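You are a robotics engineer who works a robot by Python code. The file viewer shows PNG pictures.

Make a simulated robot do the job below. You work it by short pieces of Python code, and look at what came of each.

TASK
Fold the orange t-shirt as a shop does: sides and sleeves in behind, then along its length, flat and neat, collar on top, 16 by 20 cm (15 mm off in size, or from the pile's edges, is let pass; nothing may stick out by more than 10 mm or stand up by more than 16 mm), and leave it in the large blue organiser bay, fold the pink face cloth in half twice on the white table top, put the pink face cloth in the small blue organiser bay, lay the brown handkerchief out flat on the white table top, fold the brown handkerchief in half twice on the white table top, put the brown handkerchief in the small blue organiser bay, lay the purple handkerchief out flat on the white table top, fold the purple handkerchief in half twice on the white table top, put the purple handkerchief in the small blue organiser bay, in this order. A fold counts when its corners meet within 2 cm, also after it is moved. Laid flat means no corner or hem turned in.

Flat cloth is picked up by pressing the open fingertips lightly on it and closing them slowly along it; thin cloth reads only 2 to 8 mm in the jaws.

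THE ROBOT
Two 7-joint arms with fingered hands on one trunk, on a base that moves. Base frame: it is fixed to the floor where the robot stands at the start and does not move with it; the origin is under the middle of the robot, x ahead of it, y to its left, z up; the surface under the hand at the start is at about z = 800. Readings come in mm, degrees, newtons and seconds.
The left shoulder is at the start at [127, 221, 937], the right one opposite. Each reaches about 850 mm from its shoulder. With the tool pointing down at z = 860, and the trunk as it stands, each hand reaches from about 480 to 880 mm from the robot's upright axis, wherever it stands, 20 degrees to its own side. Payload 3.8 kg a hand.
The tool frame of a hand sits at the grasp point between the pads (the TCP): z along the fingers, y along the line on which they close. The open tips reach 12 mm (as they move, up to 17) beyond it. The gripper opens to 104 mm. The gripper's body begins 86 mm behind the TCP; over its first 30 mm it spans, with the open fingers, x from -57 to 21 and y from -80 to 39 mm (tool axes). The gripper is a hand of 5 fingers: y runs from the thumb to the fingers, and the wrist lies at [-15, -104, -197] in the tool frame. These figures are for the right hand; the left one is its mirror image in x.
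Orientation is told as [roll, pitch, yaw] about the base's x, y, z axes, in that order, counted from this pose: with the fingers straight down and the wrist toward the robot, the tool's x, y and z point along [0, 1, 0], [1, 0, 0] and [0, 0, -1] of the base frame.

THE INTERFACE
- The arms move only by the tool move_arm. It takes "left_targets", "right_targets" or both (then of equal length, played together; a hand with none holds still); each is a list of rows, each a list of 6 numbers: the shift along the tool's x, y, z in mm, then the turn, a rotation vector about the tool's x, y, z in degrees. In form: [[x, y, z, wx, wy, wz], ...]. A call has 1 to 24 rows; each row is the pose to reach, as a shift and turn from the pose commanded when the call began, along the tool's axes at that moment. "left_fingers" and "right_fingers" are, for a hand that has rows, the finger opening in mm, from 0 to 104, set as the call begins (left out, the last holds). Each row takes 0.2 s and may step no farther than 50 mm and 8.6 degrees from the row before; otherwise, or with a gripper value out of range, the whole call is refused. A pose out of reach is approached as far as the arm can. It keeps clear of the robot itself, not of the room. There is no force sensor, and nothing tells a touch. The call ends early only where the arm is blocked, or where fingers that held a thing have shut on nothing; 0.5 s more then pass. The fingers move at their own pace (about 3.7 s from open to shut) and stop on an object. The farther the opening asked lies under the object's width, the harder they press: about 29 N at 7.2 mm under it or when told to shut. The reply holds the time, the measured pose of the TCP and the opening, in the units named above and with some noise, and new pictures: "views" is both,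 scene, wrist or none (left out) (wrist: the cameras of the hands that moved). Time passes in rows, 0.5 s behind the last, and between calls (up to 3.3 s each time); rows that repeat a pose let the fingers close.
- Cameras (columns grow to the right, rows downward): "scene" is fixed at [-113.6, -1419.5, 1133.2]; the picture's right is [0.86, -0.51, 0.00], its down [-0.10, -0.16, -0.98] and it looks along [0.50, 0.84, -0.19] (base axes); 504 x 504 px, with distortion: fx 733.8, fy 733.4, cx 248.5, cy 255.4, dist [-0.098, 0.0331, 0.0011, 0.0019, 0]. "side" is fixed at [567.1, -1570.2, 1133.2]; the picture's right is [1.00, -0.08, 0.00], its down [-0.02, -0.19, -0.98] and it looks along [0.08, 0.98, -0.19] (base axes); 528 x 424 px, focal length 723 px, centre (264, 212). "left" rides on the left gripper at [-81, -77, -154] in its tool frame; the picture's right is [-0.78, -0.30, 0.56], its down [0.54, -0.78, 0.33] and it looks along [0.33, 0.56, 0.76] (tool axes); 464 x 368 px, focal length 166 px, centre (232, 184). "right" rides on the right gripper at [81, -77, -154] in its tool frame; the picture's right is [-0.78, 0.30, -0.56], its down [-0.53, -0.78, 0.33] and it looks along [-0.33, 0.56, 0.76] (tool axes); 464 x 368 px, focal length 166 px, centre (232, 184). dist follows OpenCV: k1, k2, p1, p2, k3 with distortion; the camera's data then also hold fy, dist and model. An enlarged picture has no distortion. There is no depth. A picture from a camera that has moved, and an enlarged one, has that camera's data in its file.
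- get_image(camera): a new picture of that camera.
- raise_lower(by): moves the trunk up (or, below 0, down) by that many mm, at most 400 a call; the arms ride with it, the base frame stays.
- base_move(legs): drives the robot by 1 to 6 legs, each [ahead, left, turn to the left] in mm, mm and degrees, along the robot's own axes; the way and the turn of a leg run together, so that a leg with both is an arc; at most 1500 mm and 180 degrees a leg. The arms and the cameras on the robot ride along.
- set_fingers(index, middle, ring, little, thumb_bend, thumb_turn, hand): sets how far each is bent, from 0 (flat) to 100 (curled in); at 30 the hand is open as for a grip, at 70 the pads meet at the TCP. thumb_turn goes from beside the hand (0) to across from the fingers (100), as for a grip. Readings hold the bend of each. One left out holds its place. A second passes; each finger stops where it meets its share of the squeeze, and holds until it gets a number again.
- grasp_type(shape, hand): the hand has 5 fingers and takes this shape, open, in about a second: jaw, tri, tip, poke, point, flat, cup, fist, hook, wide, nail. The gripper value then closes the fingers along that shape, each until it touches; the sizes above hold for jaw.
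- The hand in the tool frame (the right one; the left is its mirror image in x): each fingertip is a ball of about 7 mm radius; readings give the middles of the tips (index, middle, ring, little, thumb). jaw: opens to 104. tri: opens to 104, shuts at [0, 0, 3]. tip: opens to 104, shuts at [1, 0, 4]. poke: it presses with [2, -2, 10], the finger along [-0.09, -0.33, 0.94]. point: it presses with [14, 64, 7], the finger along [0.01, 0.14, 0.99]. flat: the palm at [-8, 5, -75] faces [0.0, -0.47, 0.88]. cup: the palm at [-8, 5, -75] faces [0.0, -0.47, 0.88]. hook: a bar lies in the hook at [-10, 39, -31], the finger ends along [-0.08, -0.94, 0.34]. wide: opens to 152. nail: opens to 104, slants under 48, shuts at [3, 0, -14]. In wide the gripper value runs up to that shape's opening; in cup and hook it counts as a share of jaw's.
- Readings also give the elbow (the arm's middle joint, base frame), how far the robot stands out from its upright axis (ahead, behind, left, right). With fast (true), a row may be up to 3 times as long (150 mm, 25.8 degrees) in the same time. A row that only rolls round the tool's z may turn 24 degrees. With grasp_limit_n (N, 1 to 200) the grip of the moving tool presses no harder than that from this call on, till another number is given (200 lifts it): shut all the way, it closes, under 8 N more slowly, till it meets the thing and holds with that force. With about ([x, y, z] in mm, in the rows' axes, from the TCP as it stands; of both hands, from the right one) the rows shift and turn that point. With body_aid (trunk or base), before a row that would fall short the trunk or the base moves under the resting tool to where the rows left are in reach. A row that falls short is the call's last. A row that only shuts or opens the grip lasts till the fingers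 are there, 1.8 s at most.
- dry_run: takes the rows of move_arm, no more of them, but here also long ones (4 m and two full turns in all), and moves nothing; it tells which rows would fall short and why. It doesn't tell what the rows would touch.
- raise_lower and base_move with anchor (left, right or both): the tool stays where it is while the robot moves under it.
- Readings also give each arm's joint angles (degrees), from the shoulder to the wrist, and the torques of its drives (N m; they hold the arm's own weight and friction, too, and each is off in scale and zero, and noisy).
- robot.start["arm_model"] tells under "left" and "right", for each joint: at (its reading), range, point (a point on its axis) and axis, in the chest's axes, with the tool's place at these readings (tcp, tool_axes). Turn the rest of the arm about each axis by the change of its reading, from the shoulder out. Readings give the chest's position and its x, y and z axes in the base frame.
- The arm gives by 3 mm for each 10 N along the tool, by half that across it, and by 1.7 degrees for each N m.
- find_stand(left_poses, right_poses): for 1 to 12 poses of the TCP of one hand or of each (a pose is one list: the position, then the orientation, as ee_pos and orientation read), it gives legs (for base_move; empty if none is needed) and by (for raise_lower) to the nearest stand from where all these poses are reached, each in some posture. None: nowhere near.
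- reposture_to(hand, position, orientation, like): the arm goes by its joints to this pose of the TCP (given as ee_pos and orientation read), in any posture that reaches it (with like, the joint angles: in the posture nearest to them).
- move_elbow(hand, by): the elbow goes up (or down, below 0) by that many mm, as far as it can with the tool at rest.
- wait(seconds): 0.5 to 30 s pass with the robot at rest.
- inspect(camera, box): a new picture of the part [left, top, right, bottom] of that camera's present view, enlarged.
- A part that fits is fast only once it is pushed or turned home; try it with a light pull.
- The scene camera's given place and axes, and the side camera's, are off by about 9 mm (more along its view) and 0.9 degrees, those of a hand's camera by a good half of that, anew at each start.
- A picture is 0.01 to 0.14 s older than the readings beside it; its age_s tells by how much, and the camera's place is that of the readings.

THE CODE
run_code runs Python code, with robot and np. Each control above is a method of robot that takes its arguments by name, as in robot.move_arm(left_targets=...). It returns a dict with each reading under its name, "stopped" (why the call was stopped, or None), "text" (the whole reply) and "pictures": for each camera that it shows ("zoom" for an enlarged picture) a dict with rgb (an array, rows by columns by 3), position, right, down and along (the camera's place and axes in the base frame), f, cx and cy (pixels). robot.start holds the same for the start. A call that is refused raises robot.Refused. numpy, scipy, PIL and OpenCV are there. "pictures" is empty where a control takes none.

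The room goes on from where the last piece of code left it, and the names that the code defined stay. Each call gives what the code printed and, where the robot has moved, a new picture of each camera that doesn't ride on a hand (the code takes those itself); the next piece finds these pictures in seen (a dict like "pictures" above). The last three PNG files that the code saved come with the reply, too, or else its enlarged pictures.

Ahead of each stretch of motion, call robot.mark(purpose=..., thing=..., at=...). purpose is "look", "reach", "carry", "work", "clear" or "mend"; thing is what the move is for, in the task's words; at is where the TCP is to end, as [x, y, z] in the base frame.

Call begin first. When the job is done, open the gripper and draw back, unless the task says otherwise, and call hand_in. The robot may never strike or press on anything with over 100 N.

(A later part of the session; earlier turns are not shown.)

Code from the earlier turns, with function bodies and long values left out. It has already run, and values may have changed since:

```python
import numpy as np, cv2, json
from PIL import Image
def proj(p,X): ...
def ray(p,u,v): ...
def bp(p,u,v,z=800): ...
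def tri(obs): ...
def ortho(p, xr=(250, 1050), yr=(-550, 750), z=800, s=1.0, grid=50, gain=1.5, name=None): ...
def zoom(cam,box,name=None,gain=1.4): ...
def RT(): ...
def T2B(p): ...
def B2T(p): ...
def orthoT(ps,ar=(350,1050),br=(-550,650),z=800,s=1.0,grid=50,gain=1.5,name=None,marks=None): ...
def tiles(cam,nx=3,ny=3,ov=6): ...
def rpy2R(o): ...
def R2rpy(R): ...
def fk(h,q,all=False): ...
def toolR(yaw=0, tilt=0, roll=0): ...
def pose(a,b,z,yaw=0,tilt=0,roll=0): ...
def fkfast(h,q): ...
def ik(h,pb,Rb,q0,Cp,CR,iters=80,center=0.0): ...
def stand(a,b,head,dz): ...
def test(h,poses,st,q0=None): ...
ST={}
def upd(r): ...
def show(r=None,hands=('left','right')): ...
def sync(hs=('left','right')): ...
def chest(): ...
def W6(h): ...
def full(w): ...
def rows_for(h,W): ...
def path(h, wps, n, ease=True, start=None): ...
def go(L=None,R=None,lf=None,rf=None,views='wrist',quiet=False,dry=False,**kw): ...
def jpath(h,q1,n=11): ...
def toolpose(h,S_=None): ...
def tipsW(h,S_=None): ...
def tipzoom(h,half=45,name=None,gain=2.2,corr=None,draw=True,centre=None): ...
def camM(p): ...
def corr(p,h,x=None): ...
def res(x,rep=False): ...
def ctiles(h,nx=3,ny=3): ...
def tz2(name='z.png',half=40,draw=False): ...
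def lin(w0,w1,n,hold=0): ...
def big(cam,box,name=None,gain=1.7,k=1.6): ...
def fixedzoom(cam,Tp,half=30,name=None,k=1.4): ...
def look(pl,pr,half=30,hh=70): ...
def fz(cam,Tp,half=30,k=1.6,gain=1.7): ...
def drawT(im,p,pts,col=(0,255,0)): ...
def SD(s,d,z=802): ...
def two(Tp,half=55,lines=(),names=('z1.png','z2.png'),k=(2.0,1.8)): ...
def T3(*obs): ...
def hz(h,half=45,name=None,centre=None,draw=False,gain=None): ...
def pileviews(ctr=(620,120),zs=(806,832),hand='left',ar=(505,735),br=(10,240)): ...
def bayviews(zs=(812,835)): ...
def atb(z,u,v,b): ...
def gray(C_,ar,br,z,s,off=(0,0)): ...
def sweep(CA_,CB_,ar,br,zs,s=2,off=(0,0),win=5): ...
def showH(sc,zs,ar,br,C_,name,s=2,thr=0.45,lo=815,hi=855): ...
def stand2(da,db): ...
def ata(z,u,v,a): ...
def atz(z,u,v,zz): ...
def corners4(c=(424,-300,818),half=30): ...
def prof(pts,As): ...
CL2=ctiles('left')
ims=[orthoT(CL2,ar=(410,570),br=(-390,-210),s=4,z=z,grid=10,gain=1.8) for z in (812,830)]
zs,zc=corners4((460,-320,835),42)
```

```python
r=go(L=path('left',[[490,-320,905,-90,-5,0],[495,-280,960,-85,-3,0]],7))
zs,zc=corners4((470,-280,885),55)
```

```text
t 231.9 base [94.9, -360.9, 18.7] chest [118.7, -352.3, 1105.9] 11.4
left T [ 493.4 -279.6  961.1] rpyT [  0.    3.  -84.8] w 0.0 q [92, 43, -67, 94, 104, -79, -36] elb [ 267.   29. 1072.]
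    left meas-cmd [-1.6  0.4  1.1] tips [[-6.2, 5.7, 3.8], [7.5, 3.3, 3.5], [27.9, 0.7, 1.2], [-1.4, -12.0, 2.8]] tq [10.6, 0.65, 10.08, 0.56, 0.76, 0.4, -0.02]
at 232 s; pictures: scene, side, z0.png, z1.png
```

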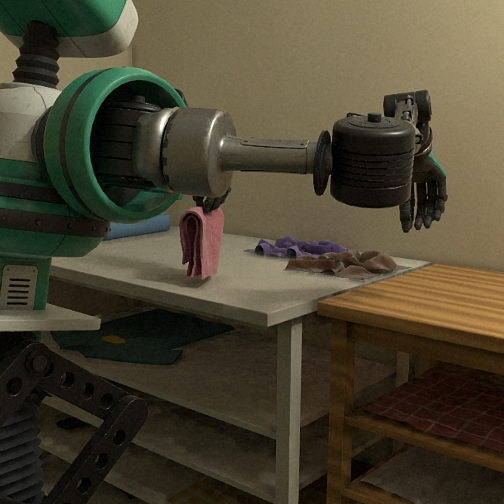

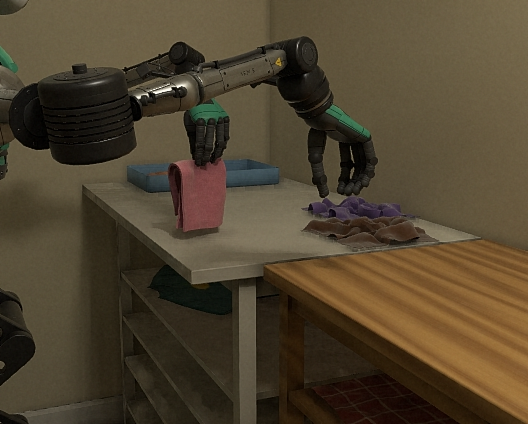

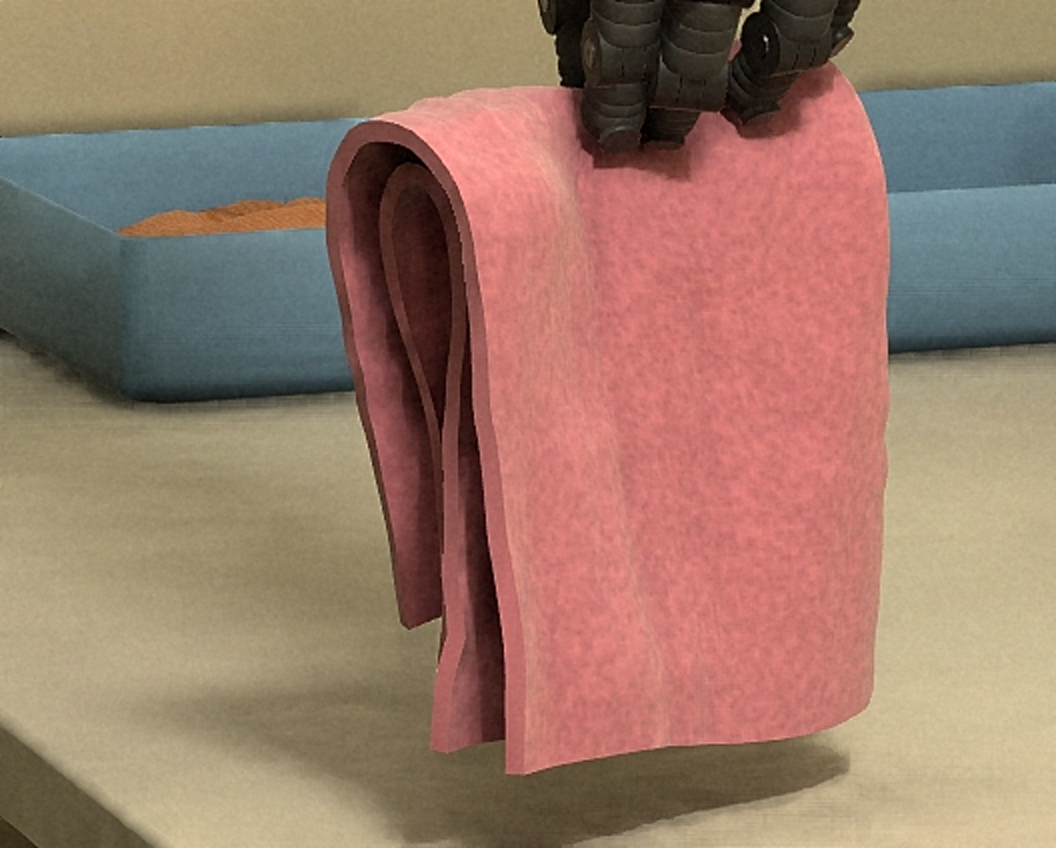

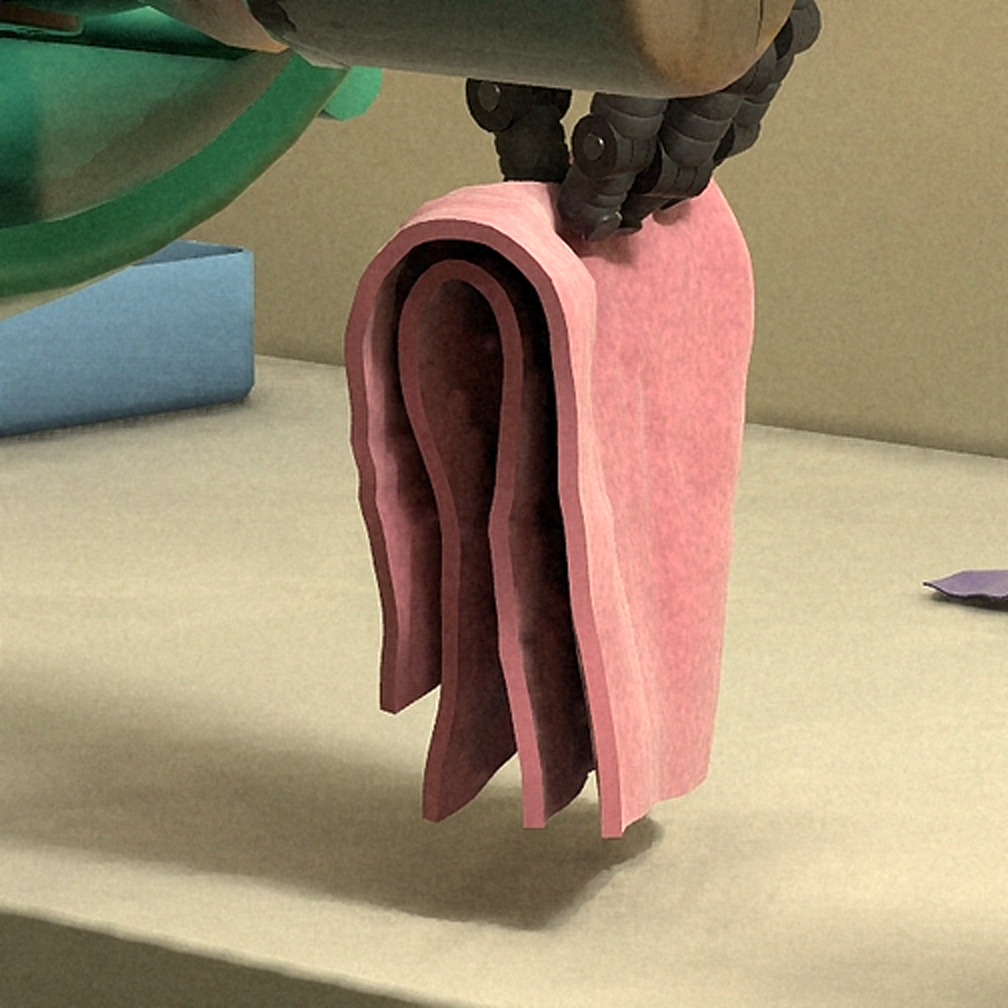

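```python
r=go(L=path('left',[[540,-160,990,-50,3,0],[617,33,1003,0,15,0]],15))
r=robot.base_move(legs=[[121,347,0]]); show(r); sync()
print(B2T([ST['robot x, y, heading'][0],ST['robot x, y, heading'][1],0]))
CL=ctiles('left'); print(B2T(CL[0]['position']))
ims=[orthoT(CL,ar=(700,980),br=(260,560),s=2.4,z=z,grid=20,gain=2.0) for z in (807,855)]
Image.fromarray(np.hstack(ims)).save('z2.png')
zz=two((800,380,900),half=55,names=('z0.png','z1.png'))
```

```text
t 239.0 base [94.9, -360.9, 18.7] chest [119.5, -352.2, 1104.4] 11.5
left T [ 615.1   33.1 1004.6] rpyT [  0.3 -15.    0.1] w 0.0 q [91, 72, -65, 92, 69, -55, 22] elb [ 152.  119. 1088.]
    left meas-cmd [-1.9  0.1  1.6] tips [[-6.2, 5.7, 3.8], [5.7, 3.9, 5.5], [27.9, 0.7, 1.2], [0.7, -11.0, 2.8]] tq [8.01, 2.13, 10.9, 0.05, -0.31, 0.74, 0.01]
t 241.8 base [86.4, 9.0, 19.6] chest [116.6, 17.6, 1104.3] 11.5
left T [ 728.7  389.9 1004.2] rpyT [  0.3 -15.    0.6] w 0.0 q [91, 72, -65, 92, 69, -55, 22] elb [ 265.  470. 1088.]
right T [ 690.7 -334.5  949.9] rpyT [-0.1  0.1 15.6] w 26.9 q [92, 68, -70, 96, 79, -66, 13] elb [ 296. -502. 1084.]
[ 84.62291832 -19.61942136   0.        ]
[ 618.49014136  305.95142397 1134.15457927]
at 244 s; pictures: scene, side, z2.png, z0.png, z1.png
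```

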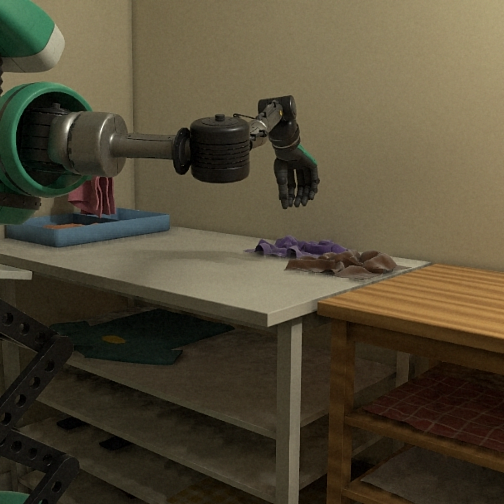

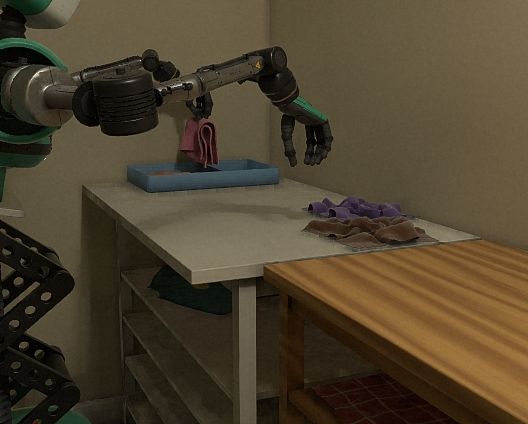

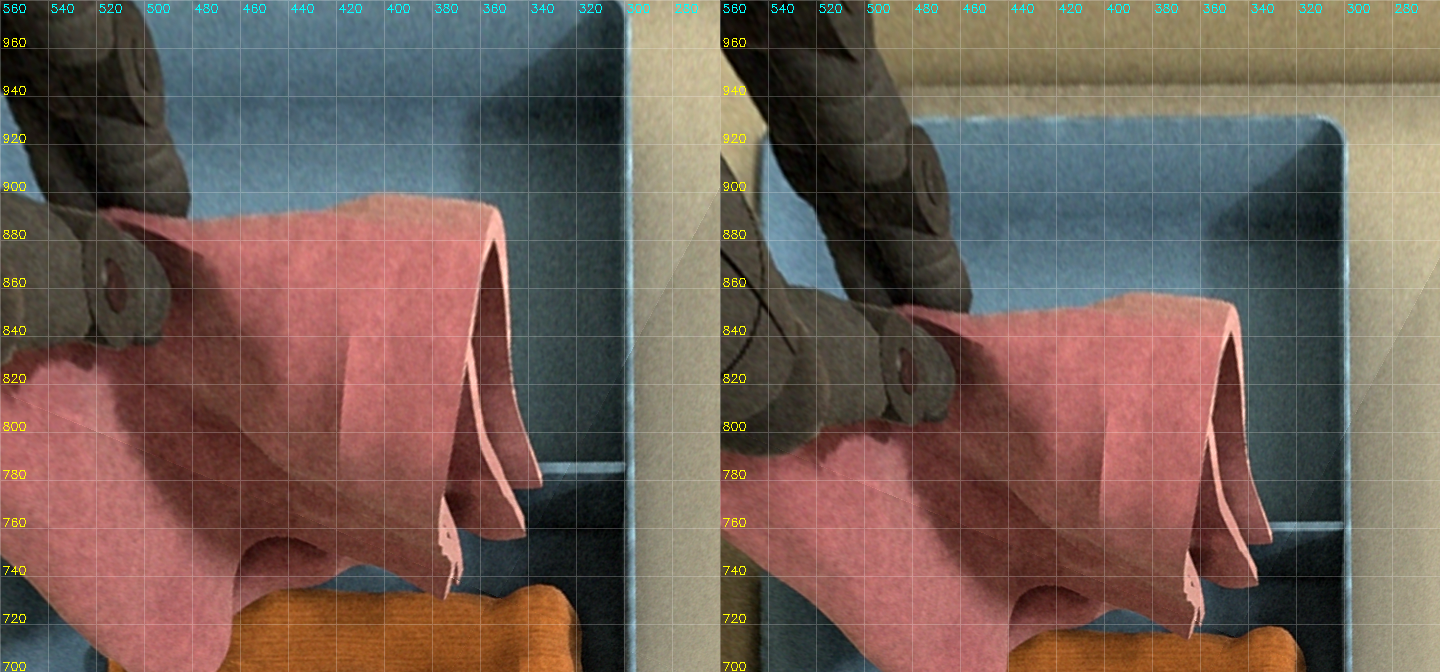

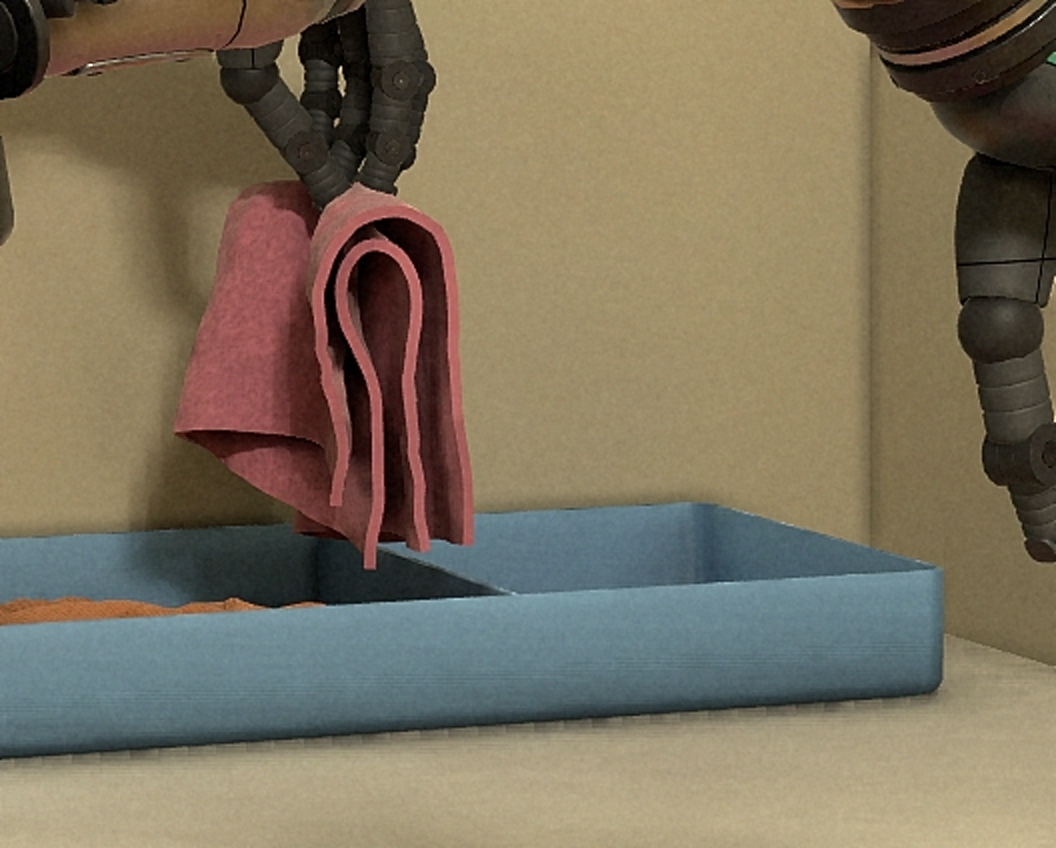

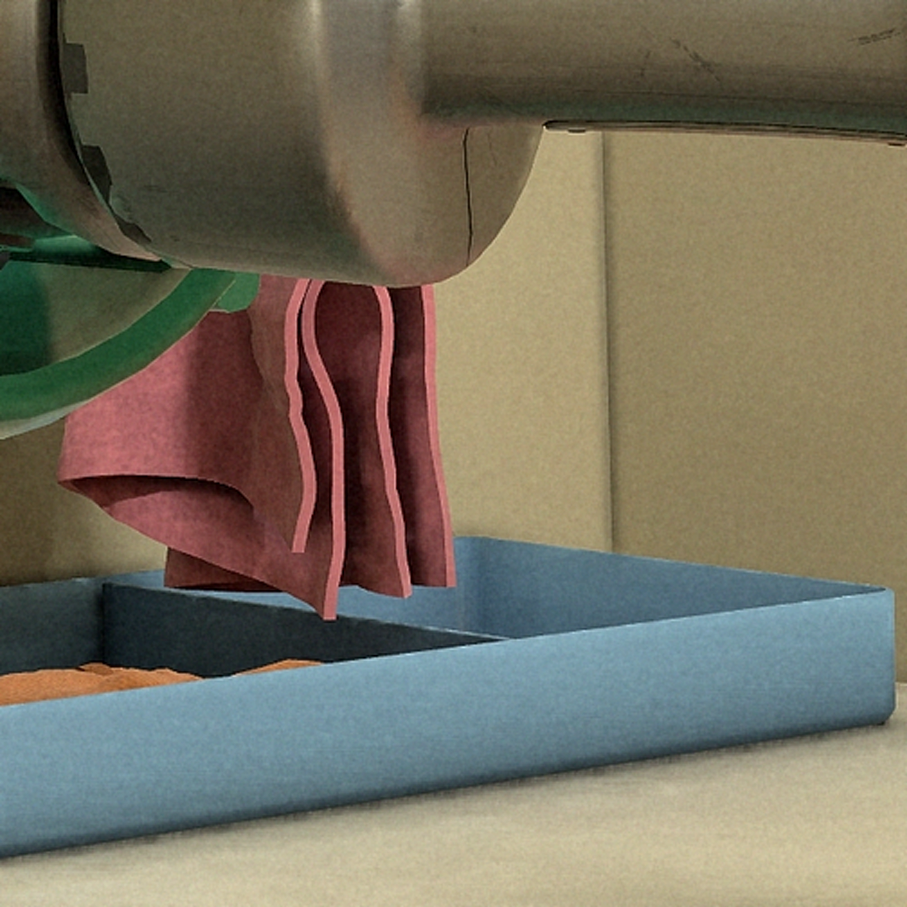

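```python
zs,zc=zz
for nm,p1,p2 in [('l1',(467,544),(449,586)),('l2',(423,551),(404,596)),('l3',(370,569),(329,619)),('l4',(336,505),(299,551)),('upper left',(176,432),(58,481)),('lower left',(297,533),(166,586)),('loop',(385,212),None)]:
    if p2: print(nm,end=' '); T3((zs,*p1),(zc,*p2))
z,im=hz('left',100,name='z2.png',gain=2.0,centre=(720,390,940))
```

```text
l1 [755.3 333.5 862.2] [array([-0.2, -0.2]), array([0.4, 0.1])]
l2 [739.  338.1 859.9] [array([-0.2, -0.2]), array([0.4, 0.1])]
l3 [726.5 364.2 850.6] [array([-0.2, -0.4]), array([0.4, 0.2])]
l4 [712.  361.  876.4] [array([-0.2,  0.1]), array([ 0.4, -0.3])]
upper left [675.7 448.6 897.4] [array([-0.2,  1. ]), array([ 0.4, -1.2])]
lower left [729.2 461.2 853.4] [array([-0.2, -0.2]), array([0.4, 0.1])]
at 244 s; pictures: z2.png
```

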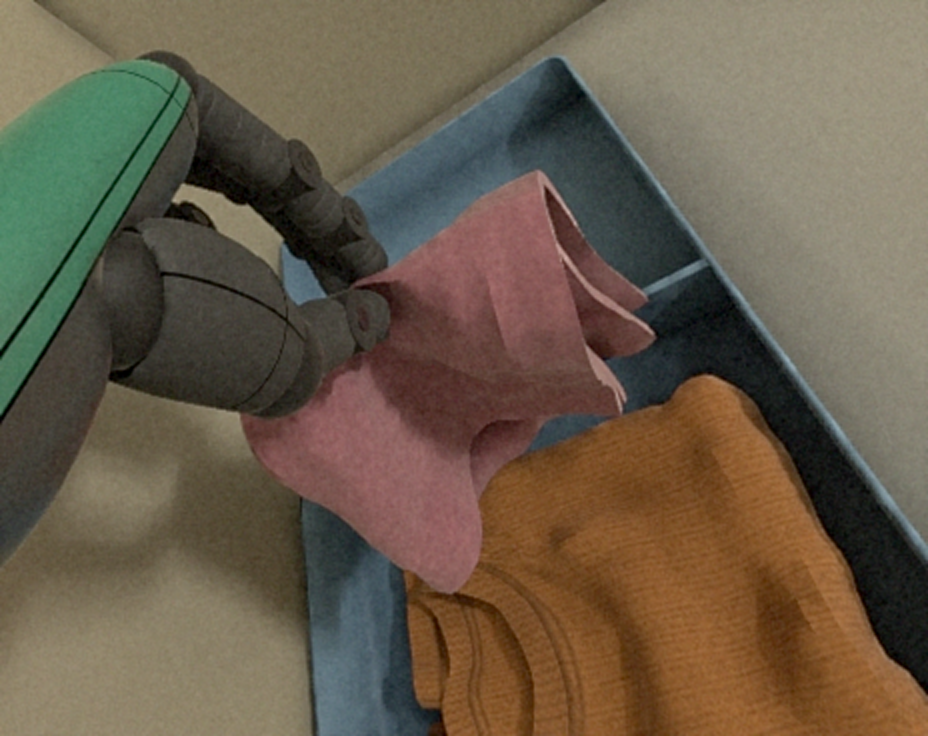

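```python
Lp=path('left',[[726,386,988,0,15,0],[765,378,974,0,16,0],[810,374,945,0,18,0],[850,372,897,0,20,0],[880,372,858,0,20,0],[894,372,838,0,20,0]],18)
r=go(Lp,dry=True)
test('left',[pose(*w[:5]) for w in Lp[[3,8,12,17]]],chest(),ST['left_joint angles'])
```

```text
every row is in reach
left fingertips at the last pose, as now bent (base frame): [[731.0, 638.0, 837.0], [728.0, 650.0, 836.0], [715.0, 669.0, 838.0], [707.0, 682.0, 851.0], [715.0, 640.0, 832.0]]
l [745. 381. 979.] err 0 0 [ 89.  70. -67.  89.  67. -52.  22.] elbow [ 276.  466. 1080.]
l [816. 374. 940.] err 0 0 [ 87.  57. -69.  72.  64. -43.  19.] elbow [ 330.  431. 1062.]
l [858. 372. 887.] err 0 0 [ 85.  47. -70.  57.  66. -34.  12.] elbow [ 363.  397. 1043.]
l [894. 372. 838.] err 0 0 [ 85.  31. -67.  29.  79. -28. -11.] elbow [ 407.  331. 1031.]
at 244 s; pictures: scene, side
```

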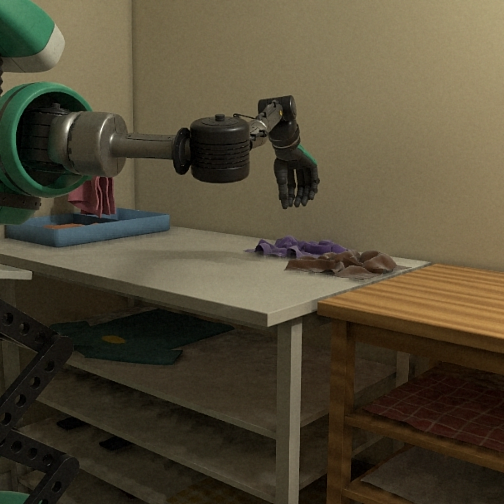

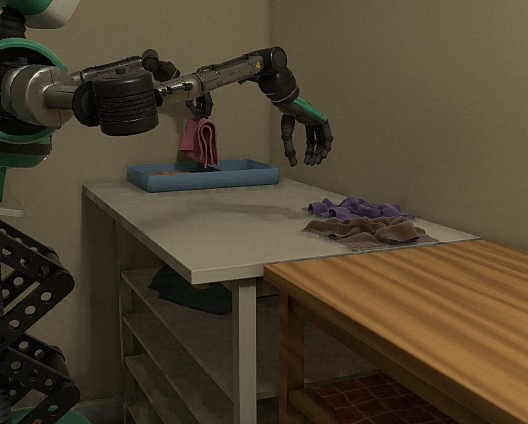

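```python
r=go(Lp[:12])
print(Lp[11])
zz=two((800,380,880),half=40,names=('z0.png','z1.png'))
z,im=hz('left',100,name='z2.png',gain=2.0,centre=(800,380,870))
```

```text
t 246.6 base [86.4, 8.9, 19.5] chest [116.4, 16.6, 1105.3] 11.4
left T [847.5 370.6 900.7] rpyT [  0.2 -19.9  -0.2] w 0.0 q [84, 50, -69, 62, 64, -36, 15] elb [ 353.  407. 1047.]
    left meas-cmd [-0.2 -1.4  0.8] tips [[-6.2, 5.7, 3.8], [5.7, 3.9, 5.5], [27.9, 0.7, 1.2], [0.7, -11.0, 2.8]] tq [10.8, 2.42, 9.03, 1.14, -0.27, 0.76, 0.06]
[847.66872764 372.01032188 899.94844136   0.          19.98758709
   0.        ]
at 247 s; pictures: scene, side, z0.png, z1.png, z2.png
```

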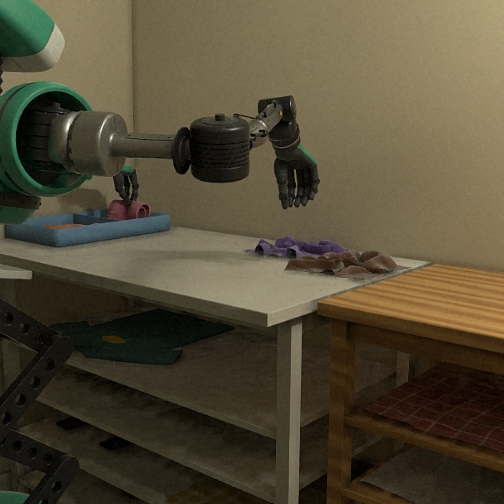

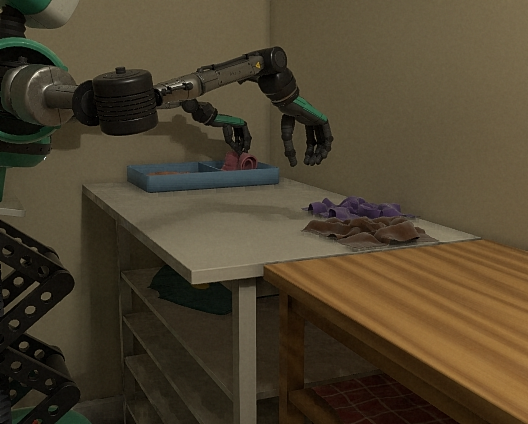

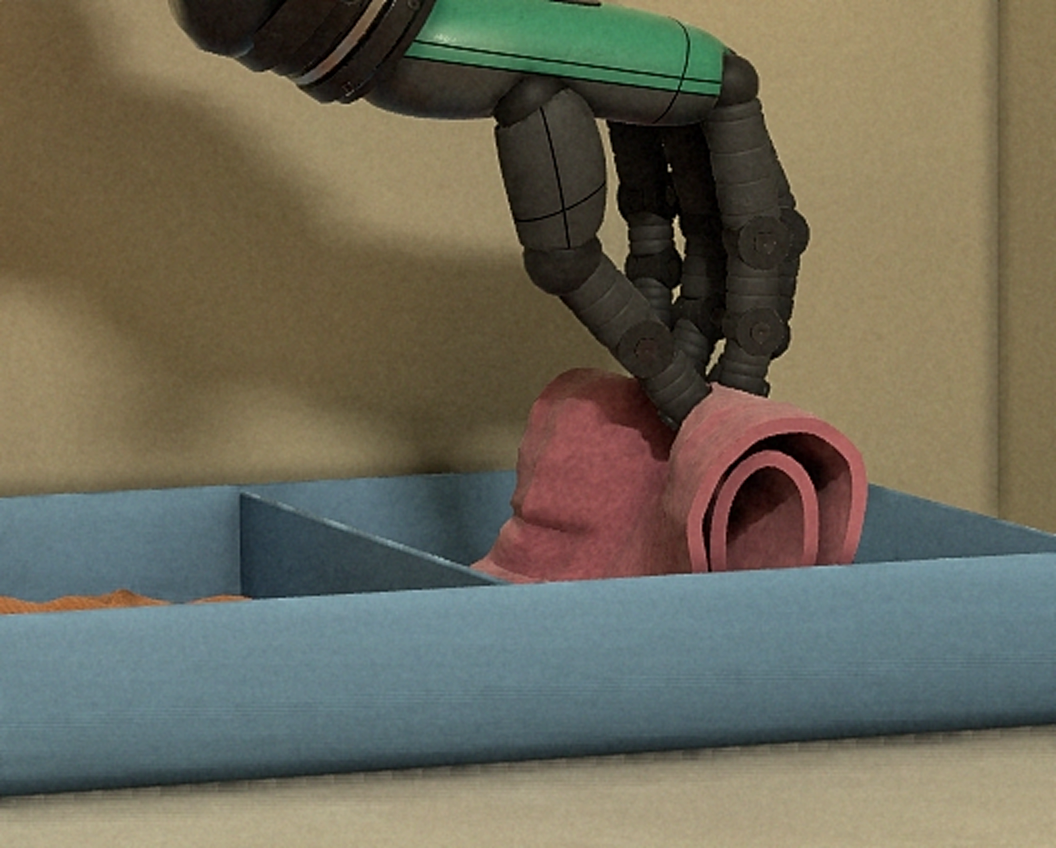

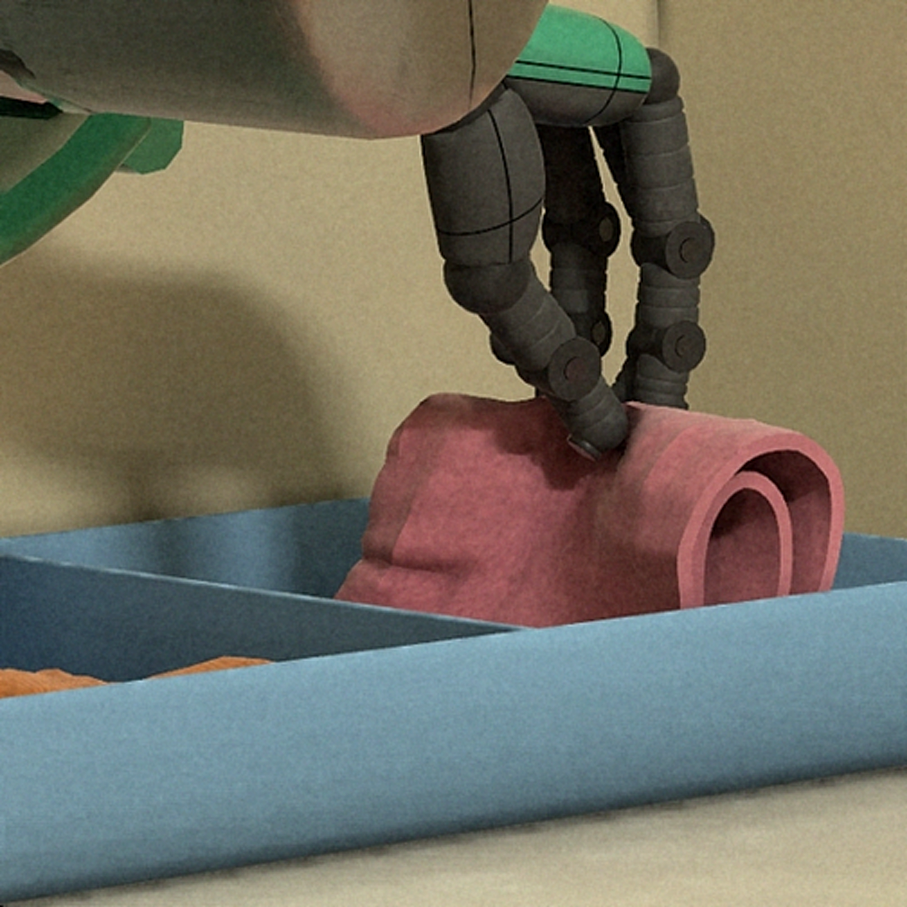

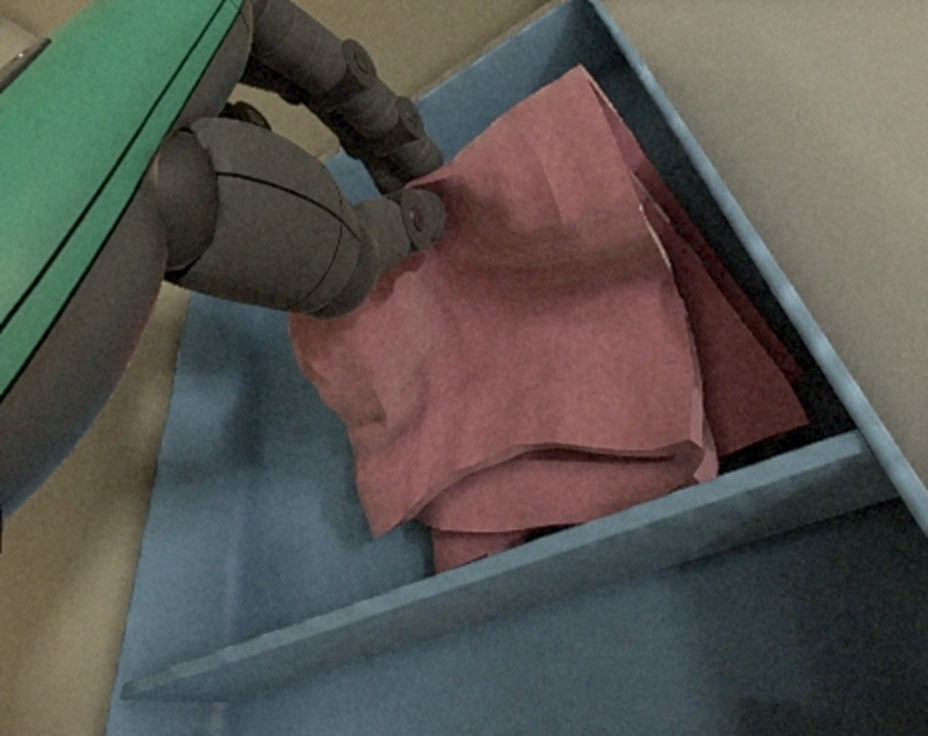

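```python
CL=ctiles('left'); print(B2T(CL[0]['position']))
ims=[orthoT(CL,ar=(740,950),br=(290,500),s=3.4,z=z,grid=10,gain=2.4) for z in (812,830)]
Image.fromarray(np.hstack(ims)).save('z2.png')
```

```text
[ 725.3891134   289.49845043 1019.53857937]
at 247 s; pictures: z2.png
```

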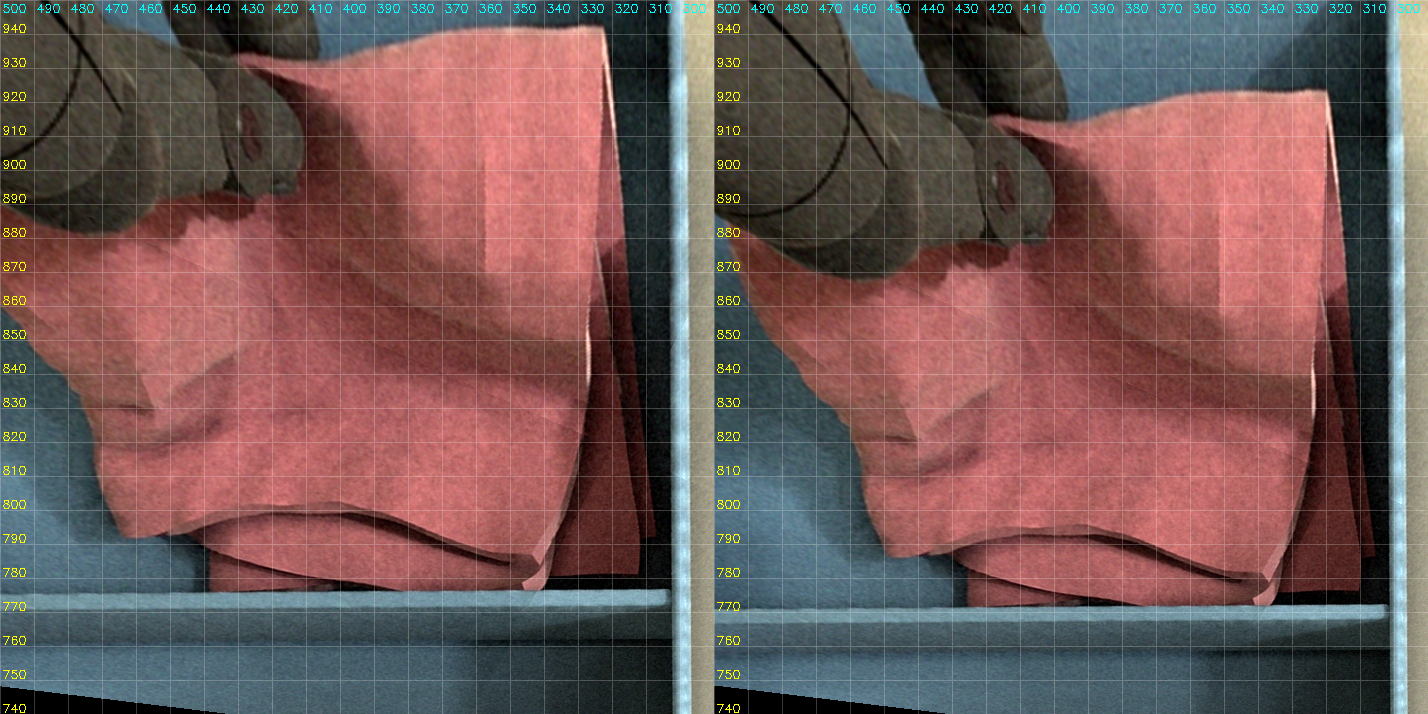

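```python
print(ST['left_bend'])
robot.mark(purpose="mend",thing="pink face cloth",at=T2B([830,385,975]).tolist())
r=robot.set_fingers(ring=50,little=50,hand='left'); show(r,['left']); print(ST['left_bend'],ST['left_fingertips'])
z,im=hz('left',100,name='z2.png',gain=2.0,centre=(800,380,870))
zz=two((800,380,880),half=40,names=('z0.png','z1.png'))
```

```text
[70.0, 70.0, 71.0, 72.0, 67.0, 100.0]
t 248.1 base [86.4, 8.9, 19.5] chest [116.4, 16.6, 1105.3] 11.4
left T [847.4 370.9 900.3] rpyT [  0.2 -19.9  -0.2] w 2.1 q [84, 50, -69, 62, 64, -36, 15] elb [ 353.  407. 1047.]
[71.0, 70.0, 53.0, 52.0, 67.0, 100.0] [[-6.2, 5.7, 3.8], [5.7, 3.9, 5.5], [27.2, 30.2, 1.0], [42.2, 33.7, -11.9], [0.7, -11.0, 2.8]]
at 248 s; pictures: scene, side, z2.png, z0.png, z1.png
```

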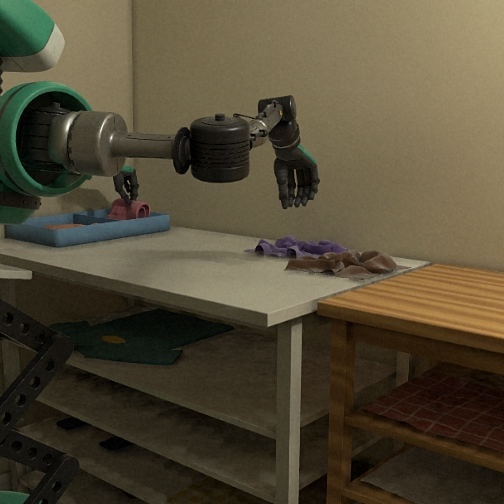

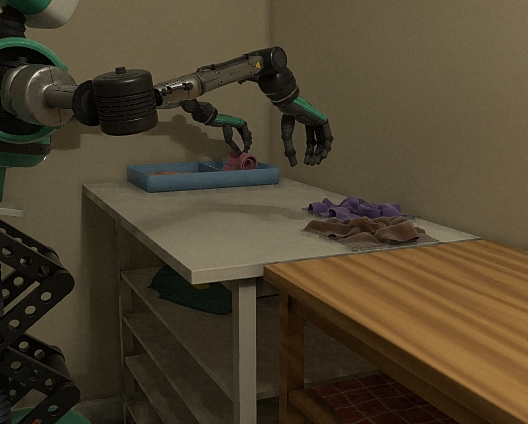

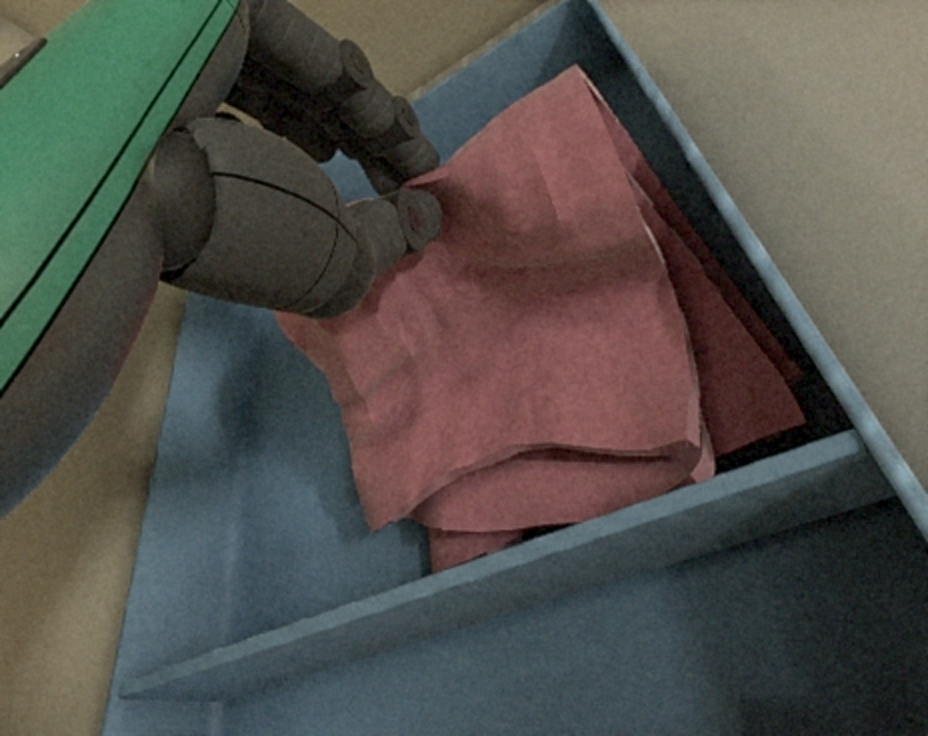

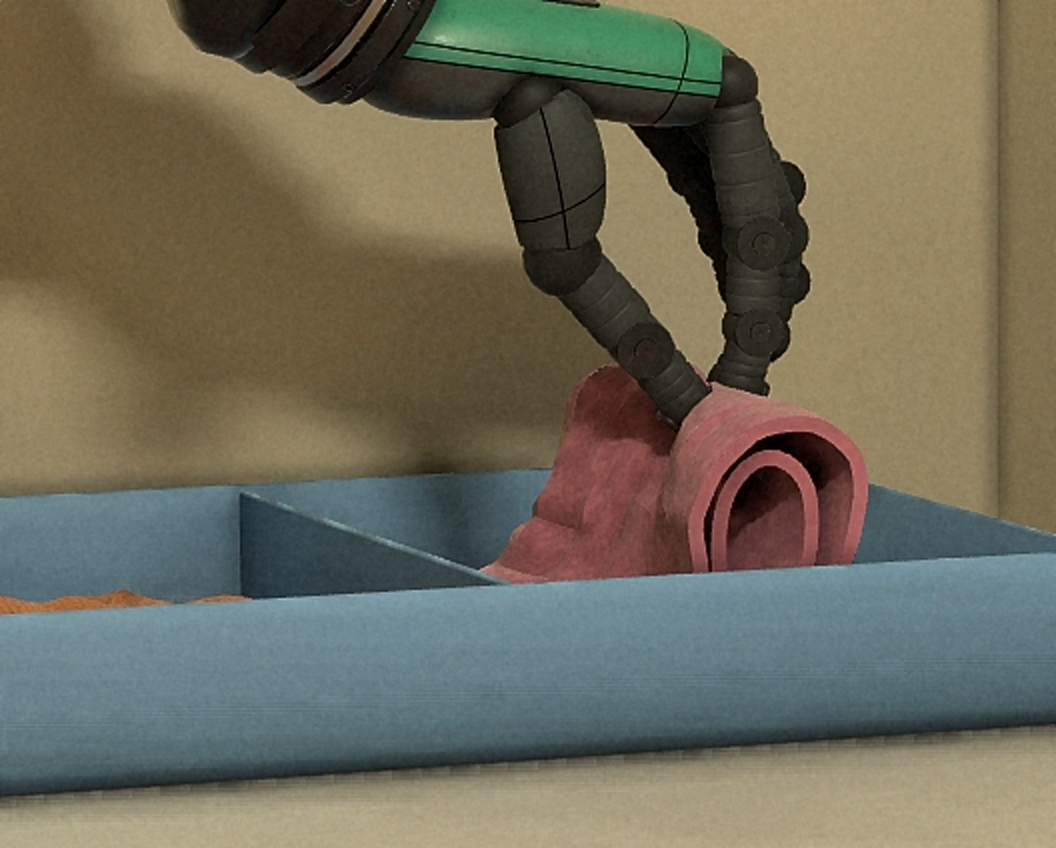

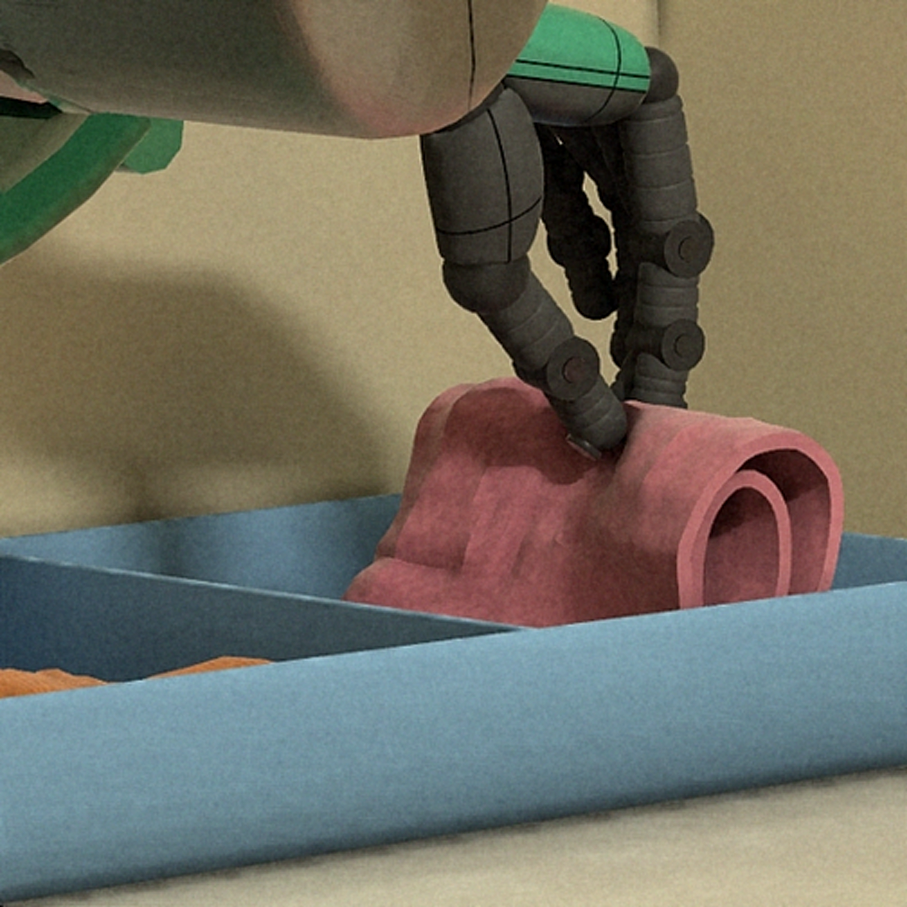

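```python
r=go(L=path('left',[[825,376,950,0,14,0],[805,382,1008,0,6,0]],7))
zz=two((800,380,915),half=45,names=('z0.png','z1.png'))
z,im=hz('left',100,name='z2.png',gain=2.0,centre=(800,380,930))
```

```text
t 249.9 base [86.4, 8.9, 19.5] chest [116.4, 16.5, 1105.3] 11.4
left T [ 804.7  380.3 1008.6] rpyT [ 0.1 -5.9 -0.2] w 2.1 q [99, 48, -65, 58, 71, -65, 6] elb [ 364.  401. 1100.]
    left meas-cmd [-0.3 -1.7  0.6] tips [[-6.4, 4.5, 2.4], [5.7, 3.9, 5.5], [28.2, 34.2, -0.1], [1.2, -12.0, 3.8]] tq [11.58, -0.09, 8.23, 1.1, -0.25, 0.63, 0.01]
at 251 s; pictures: scene, side, z0.png, z1.png, z2.png
```

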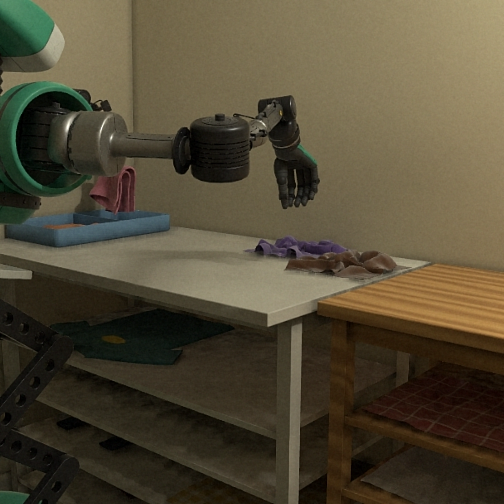

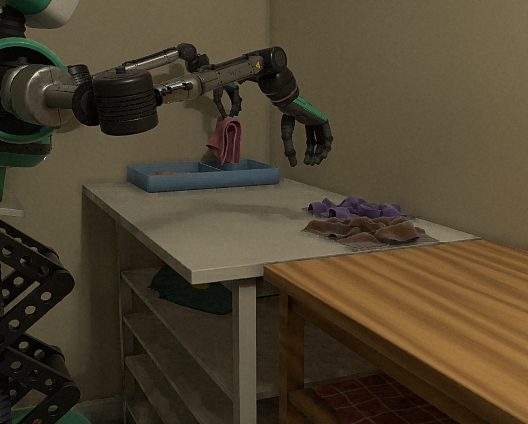

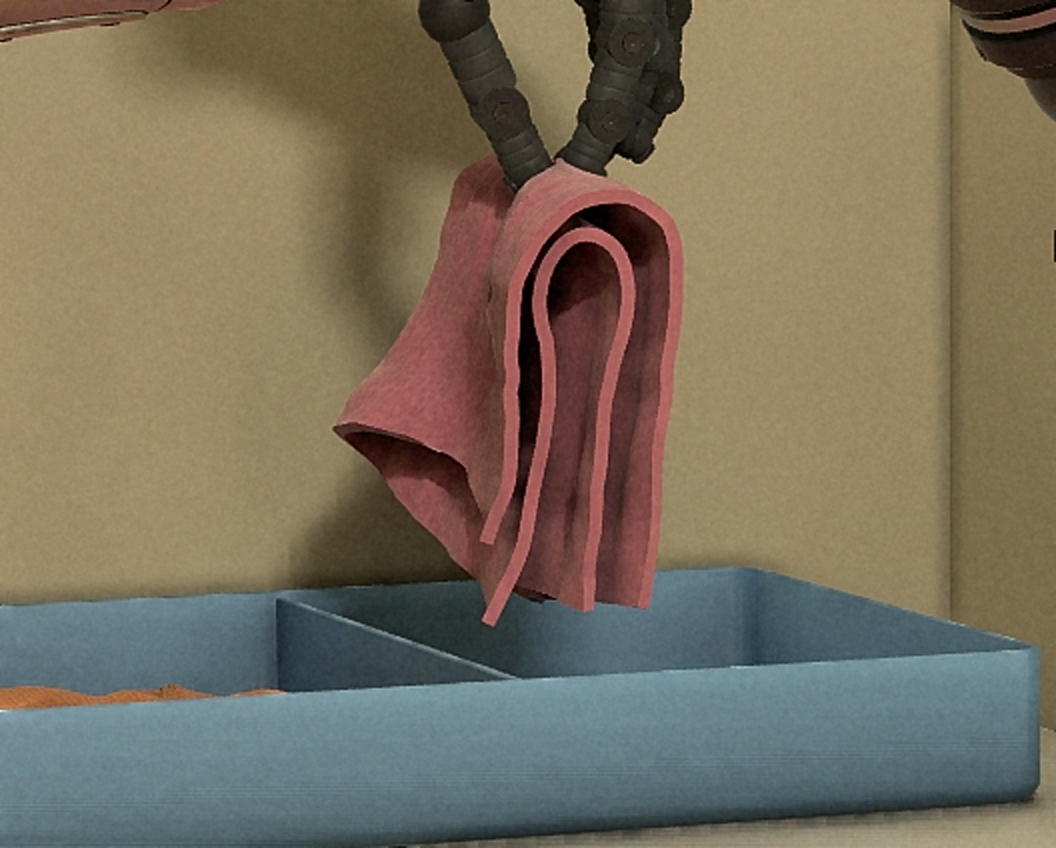

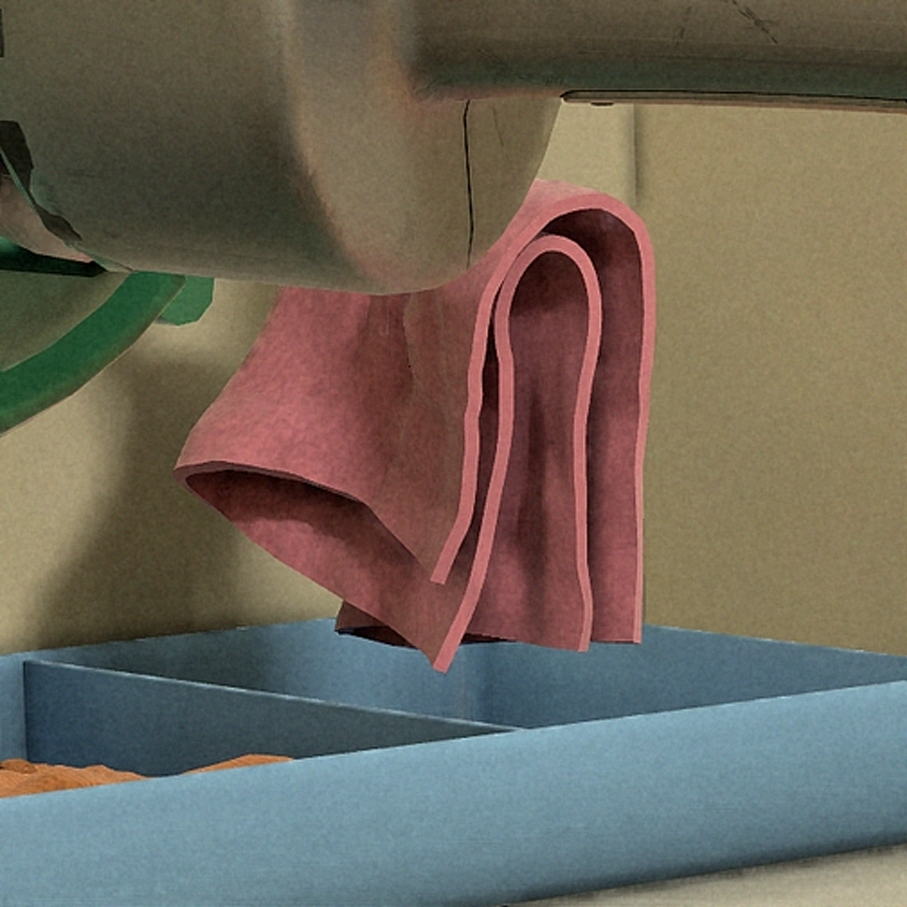

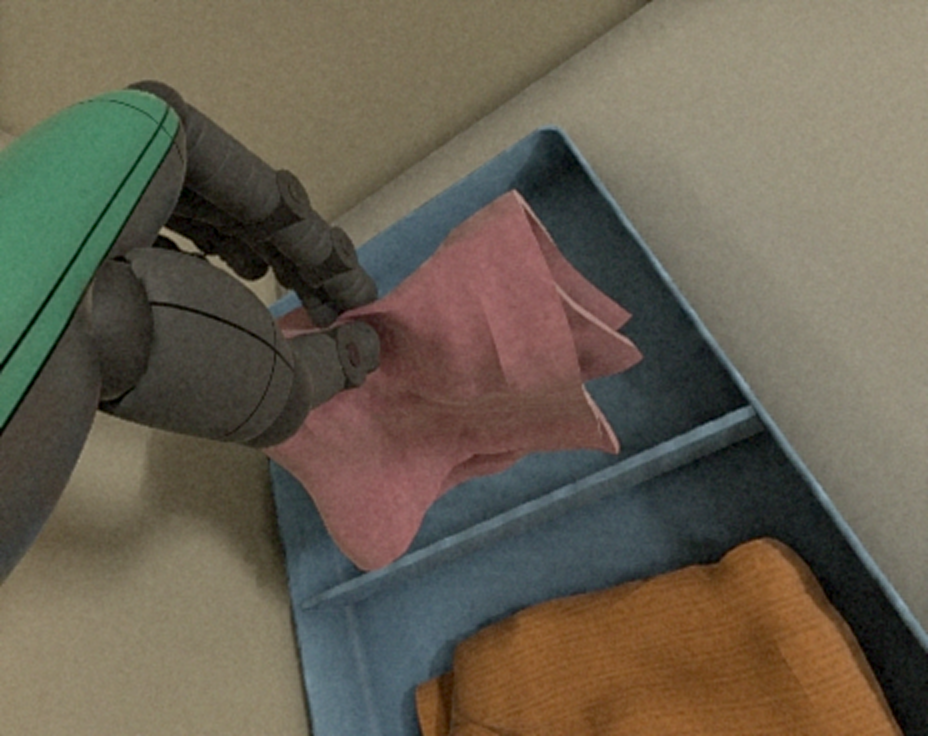

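```python
zs,zc=zz
for nm,p1,p2 in [('l1',(644,607),(637,642)),('l2',(588,610),(584,650)),('l3',(489,624),(440,669)),('l4',(487,543),(438,582)),('upper left',(333,429),(175,470)),('loop right',(600,193),(600,198))]:
    if p2: print(nm,end=' '); T3((zs,*p1),(zc,*p2))
print(atb(zc,337,630,450))
```

```text
l1 [811.1 315.5 864.9] [array([-0.3, -0.7]), array([0.6, 0.5])]
l2 [793.  317.8 864.4] [array([-0.3,  0.3]), array([ 0.5, -0.5])]
l3 [776.5 362.9 856. ] [array([-0.3, -1. ]), array([0.6, 0.9])]
l4 [775.8 361.7 881.9] [array([-0.3, -0.3]), array([0.5, 0.1])]
upper left [759.5 462.5 909.3] [array([-0.3,  1.7]), array([ 0.5, -2. ])]
loop right [794.6 307.5 995. ] [array([-0.3,  0.7]), array([ 0.5, -0.9])]
[808. 450. 857.]
at 251 s; pictures: none, as the robot has not moved
```

```python
robot.mark(purpose="mend",thing="pink face cloth",at=T2B([590,140,838]).tolist())
L1=path('left',[[812,300,1015,0,8,0],[815,170,990,0,12,0],[795,142,945,0,16,0],[750,140,918,0,22,0],[690,140,895,0,28,0],[635,140,862,0,33,0],[600,140,840,0,35,0]],24)
r=go(L1)
zz=two((660,130,825),half=45,names=('z0.png','z1.png'))
CL=ctiles('left'); print(B2T(CL[0]['position']))
ims=[orthoT(CL,ar=(560,800),br=(20,260),s=3,z=z,grid=20,gain=1.8) for z in (810,825)]
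Image.fromarray(np.hstack(ims)).save('z2.png')
```

```text
t 256.6 base [86.4, 8.9, 19.5] chest [116.7, 16.6, 1104.2] 11.5
left T [599.5 139.3 840.6] rpyT [ -0.1 -35.2   0.1] w 2.2 q [67, 65, -88, 135, -15, -70, 94] elb [ 277.  451. 1012.]
    left meas-cmd [-0.5 -0.7  0.6] tips [[-4.6, 5.2, 3.9], [9.2, 5.9, 5.8], [28.2, 34.2, -0.1], [1.5, -9.7, 3.0]] tq [6.39, 2.58, 8.1, 2.32, -1.44, -0.02, 0.0]
[450.37937686  58.22999223 923.75640235]
at 257 s; pictures: scene, side, z0.png, z1.png, z2.png
```

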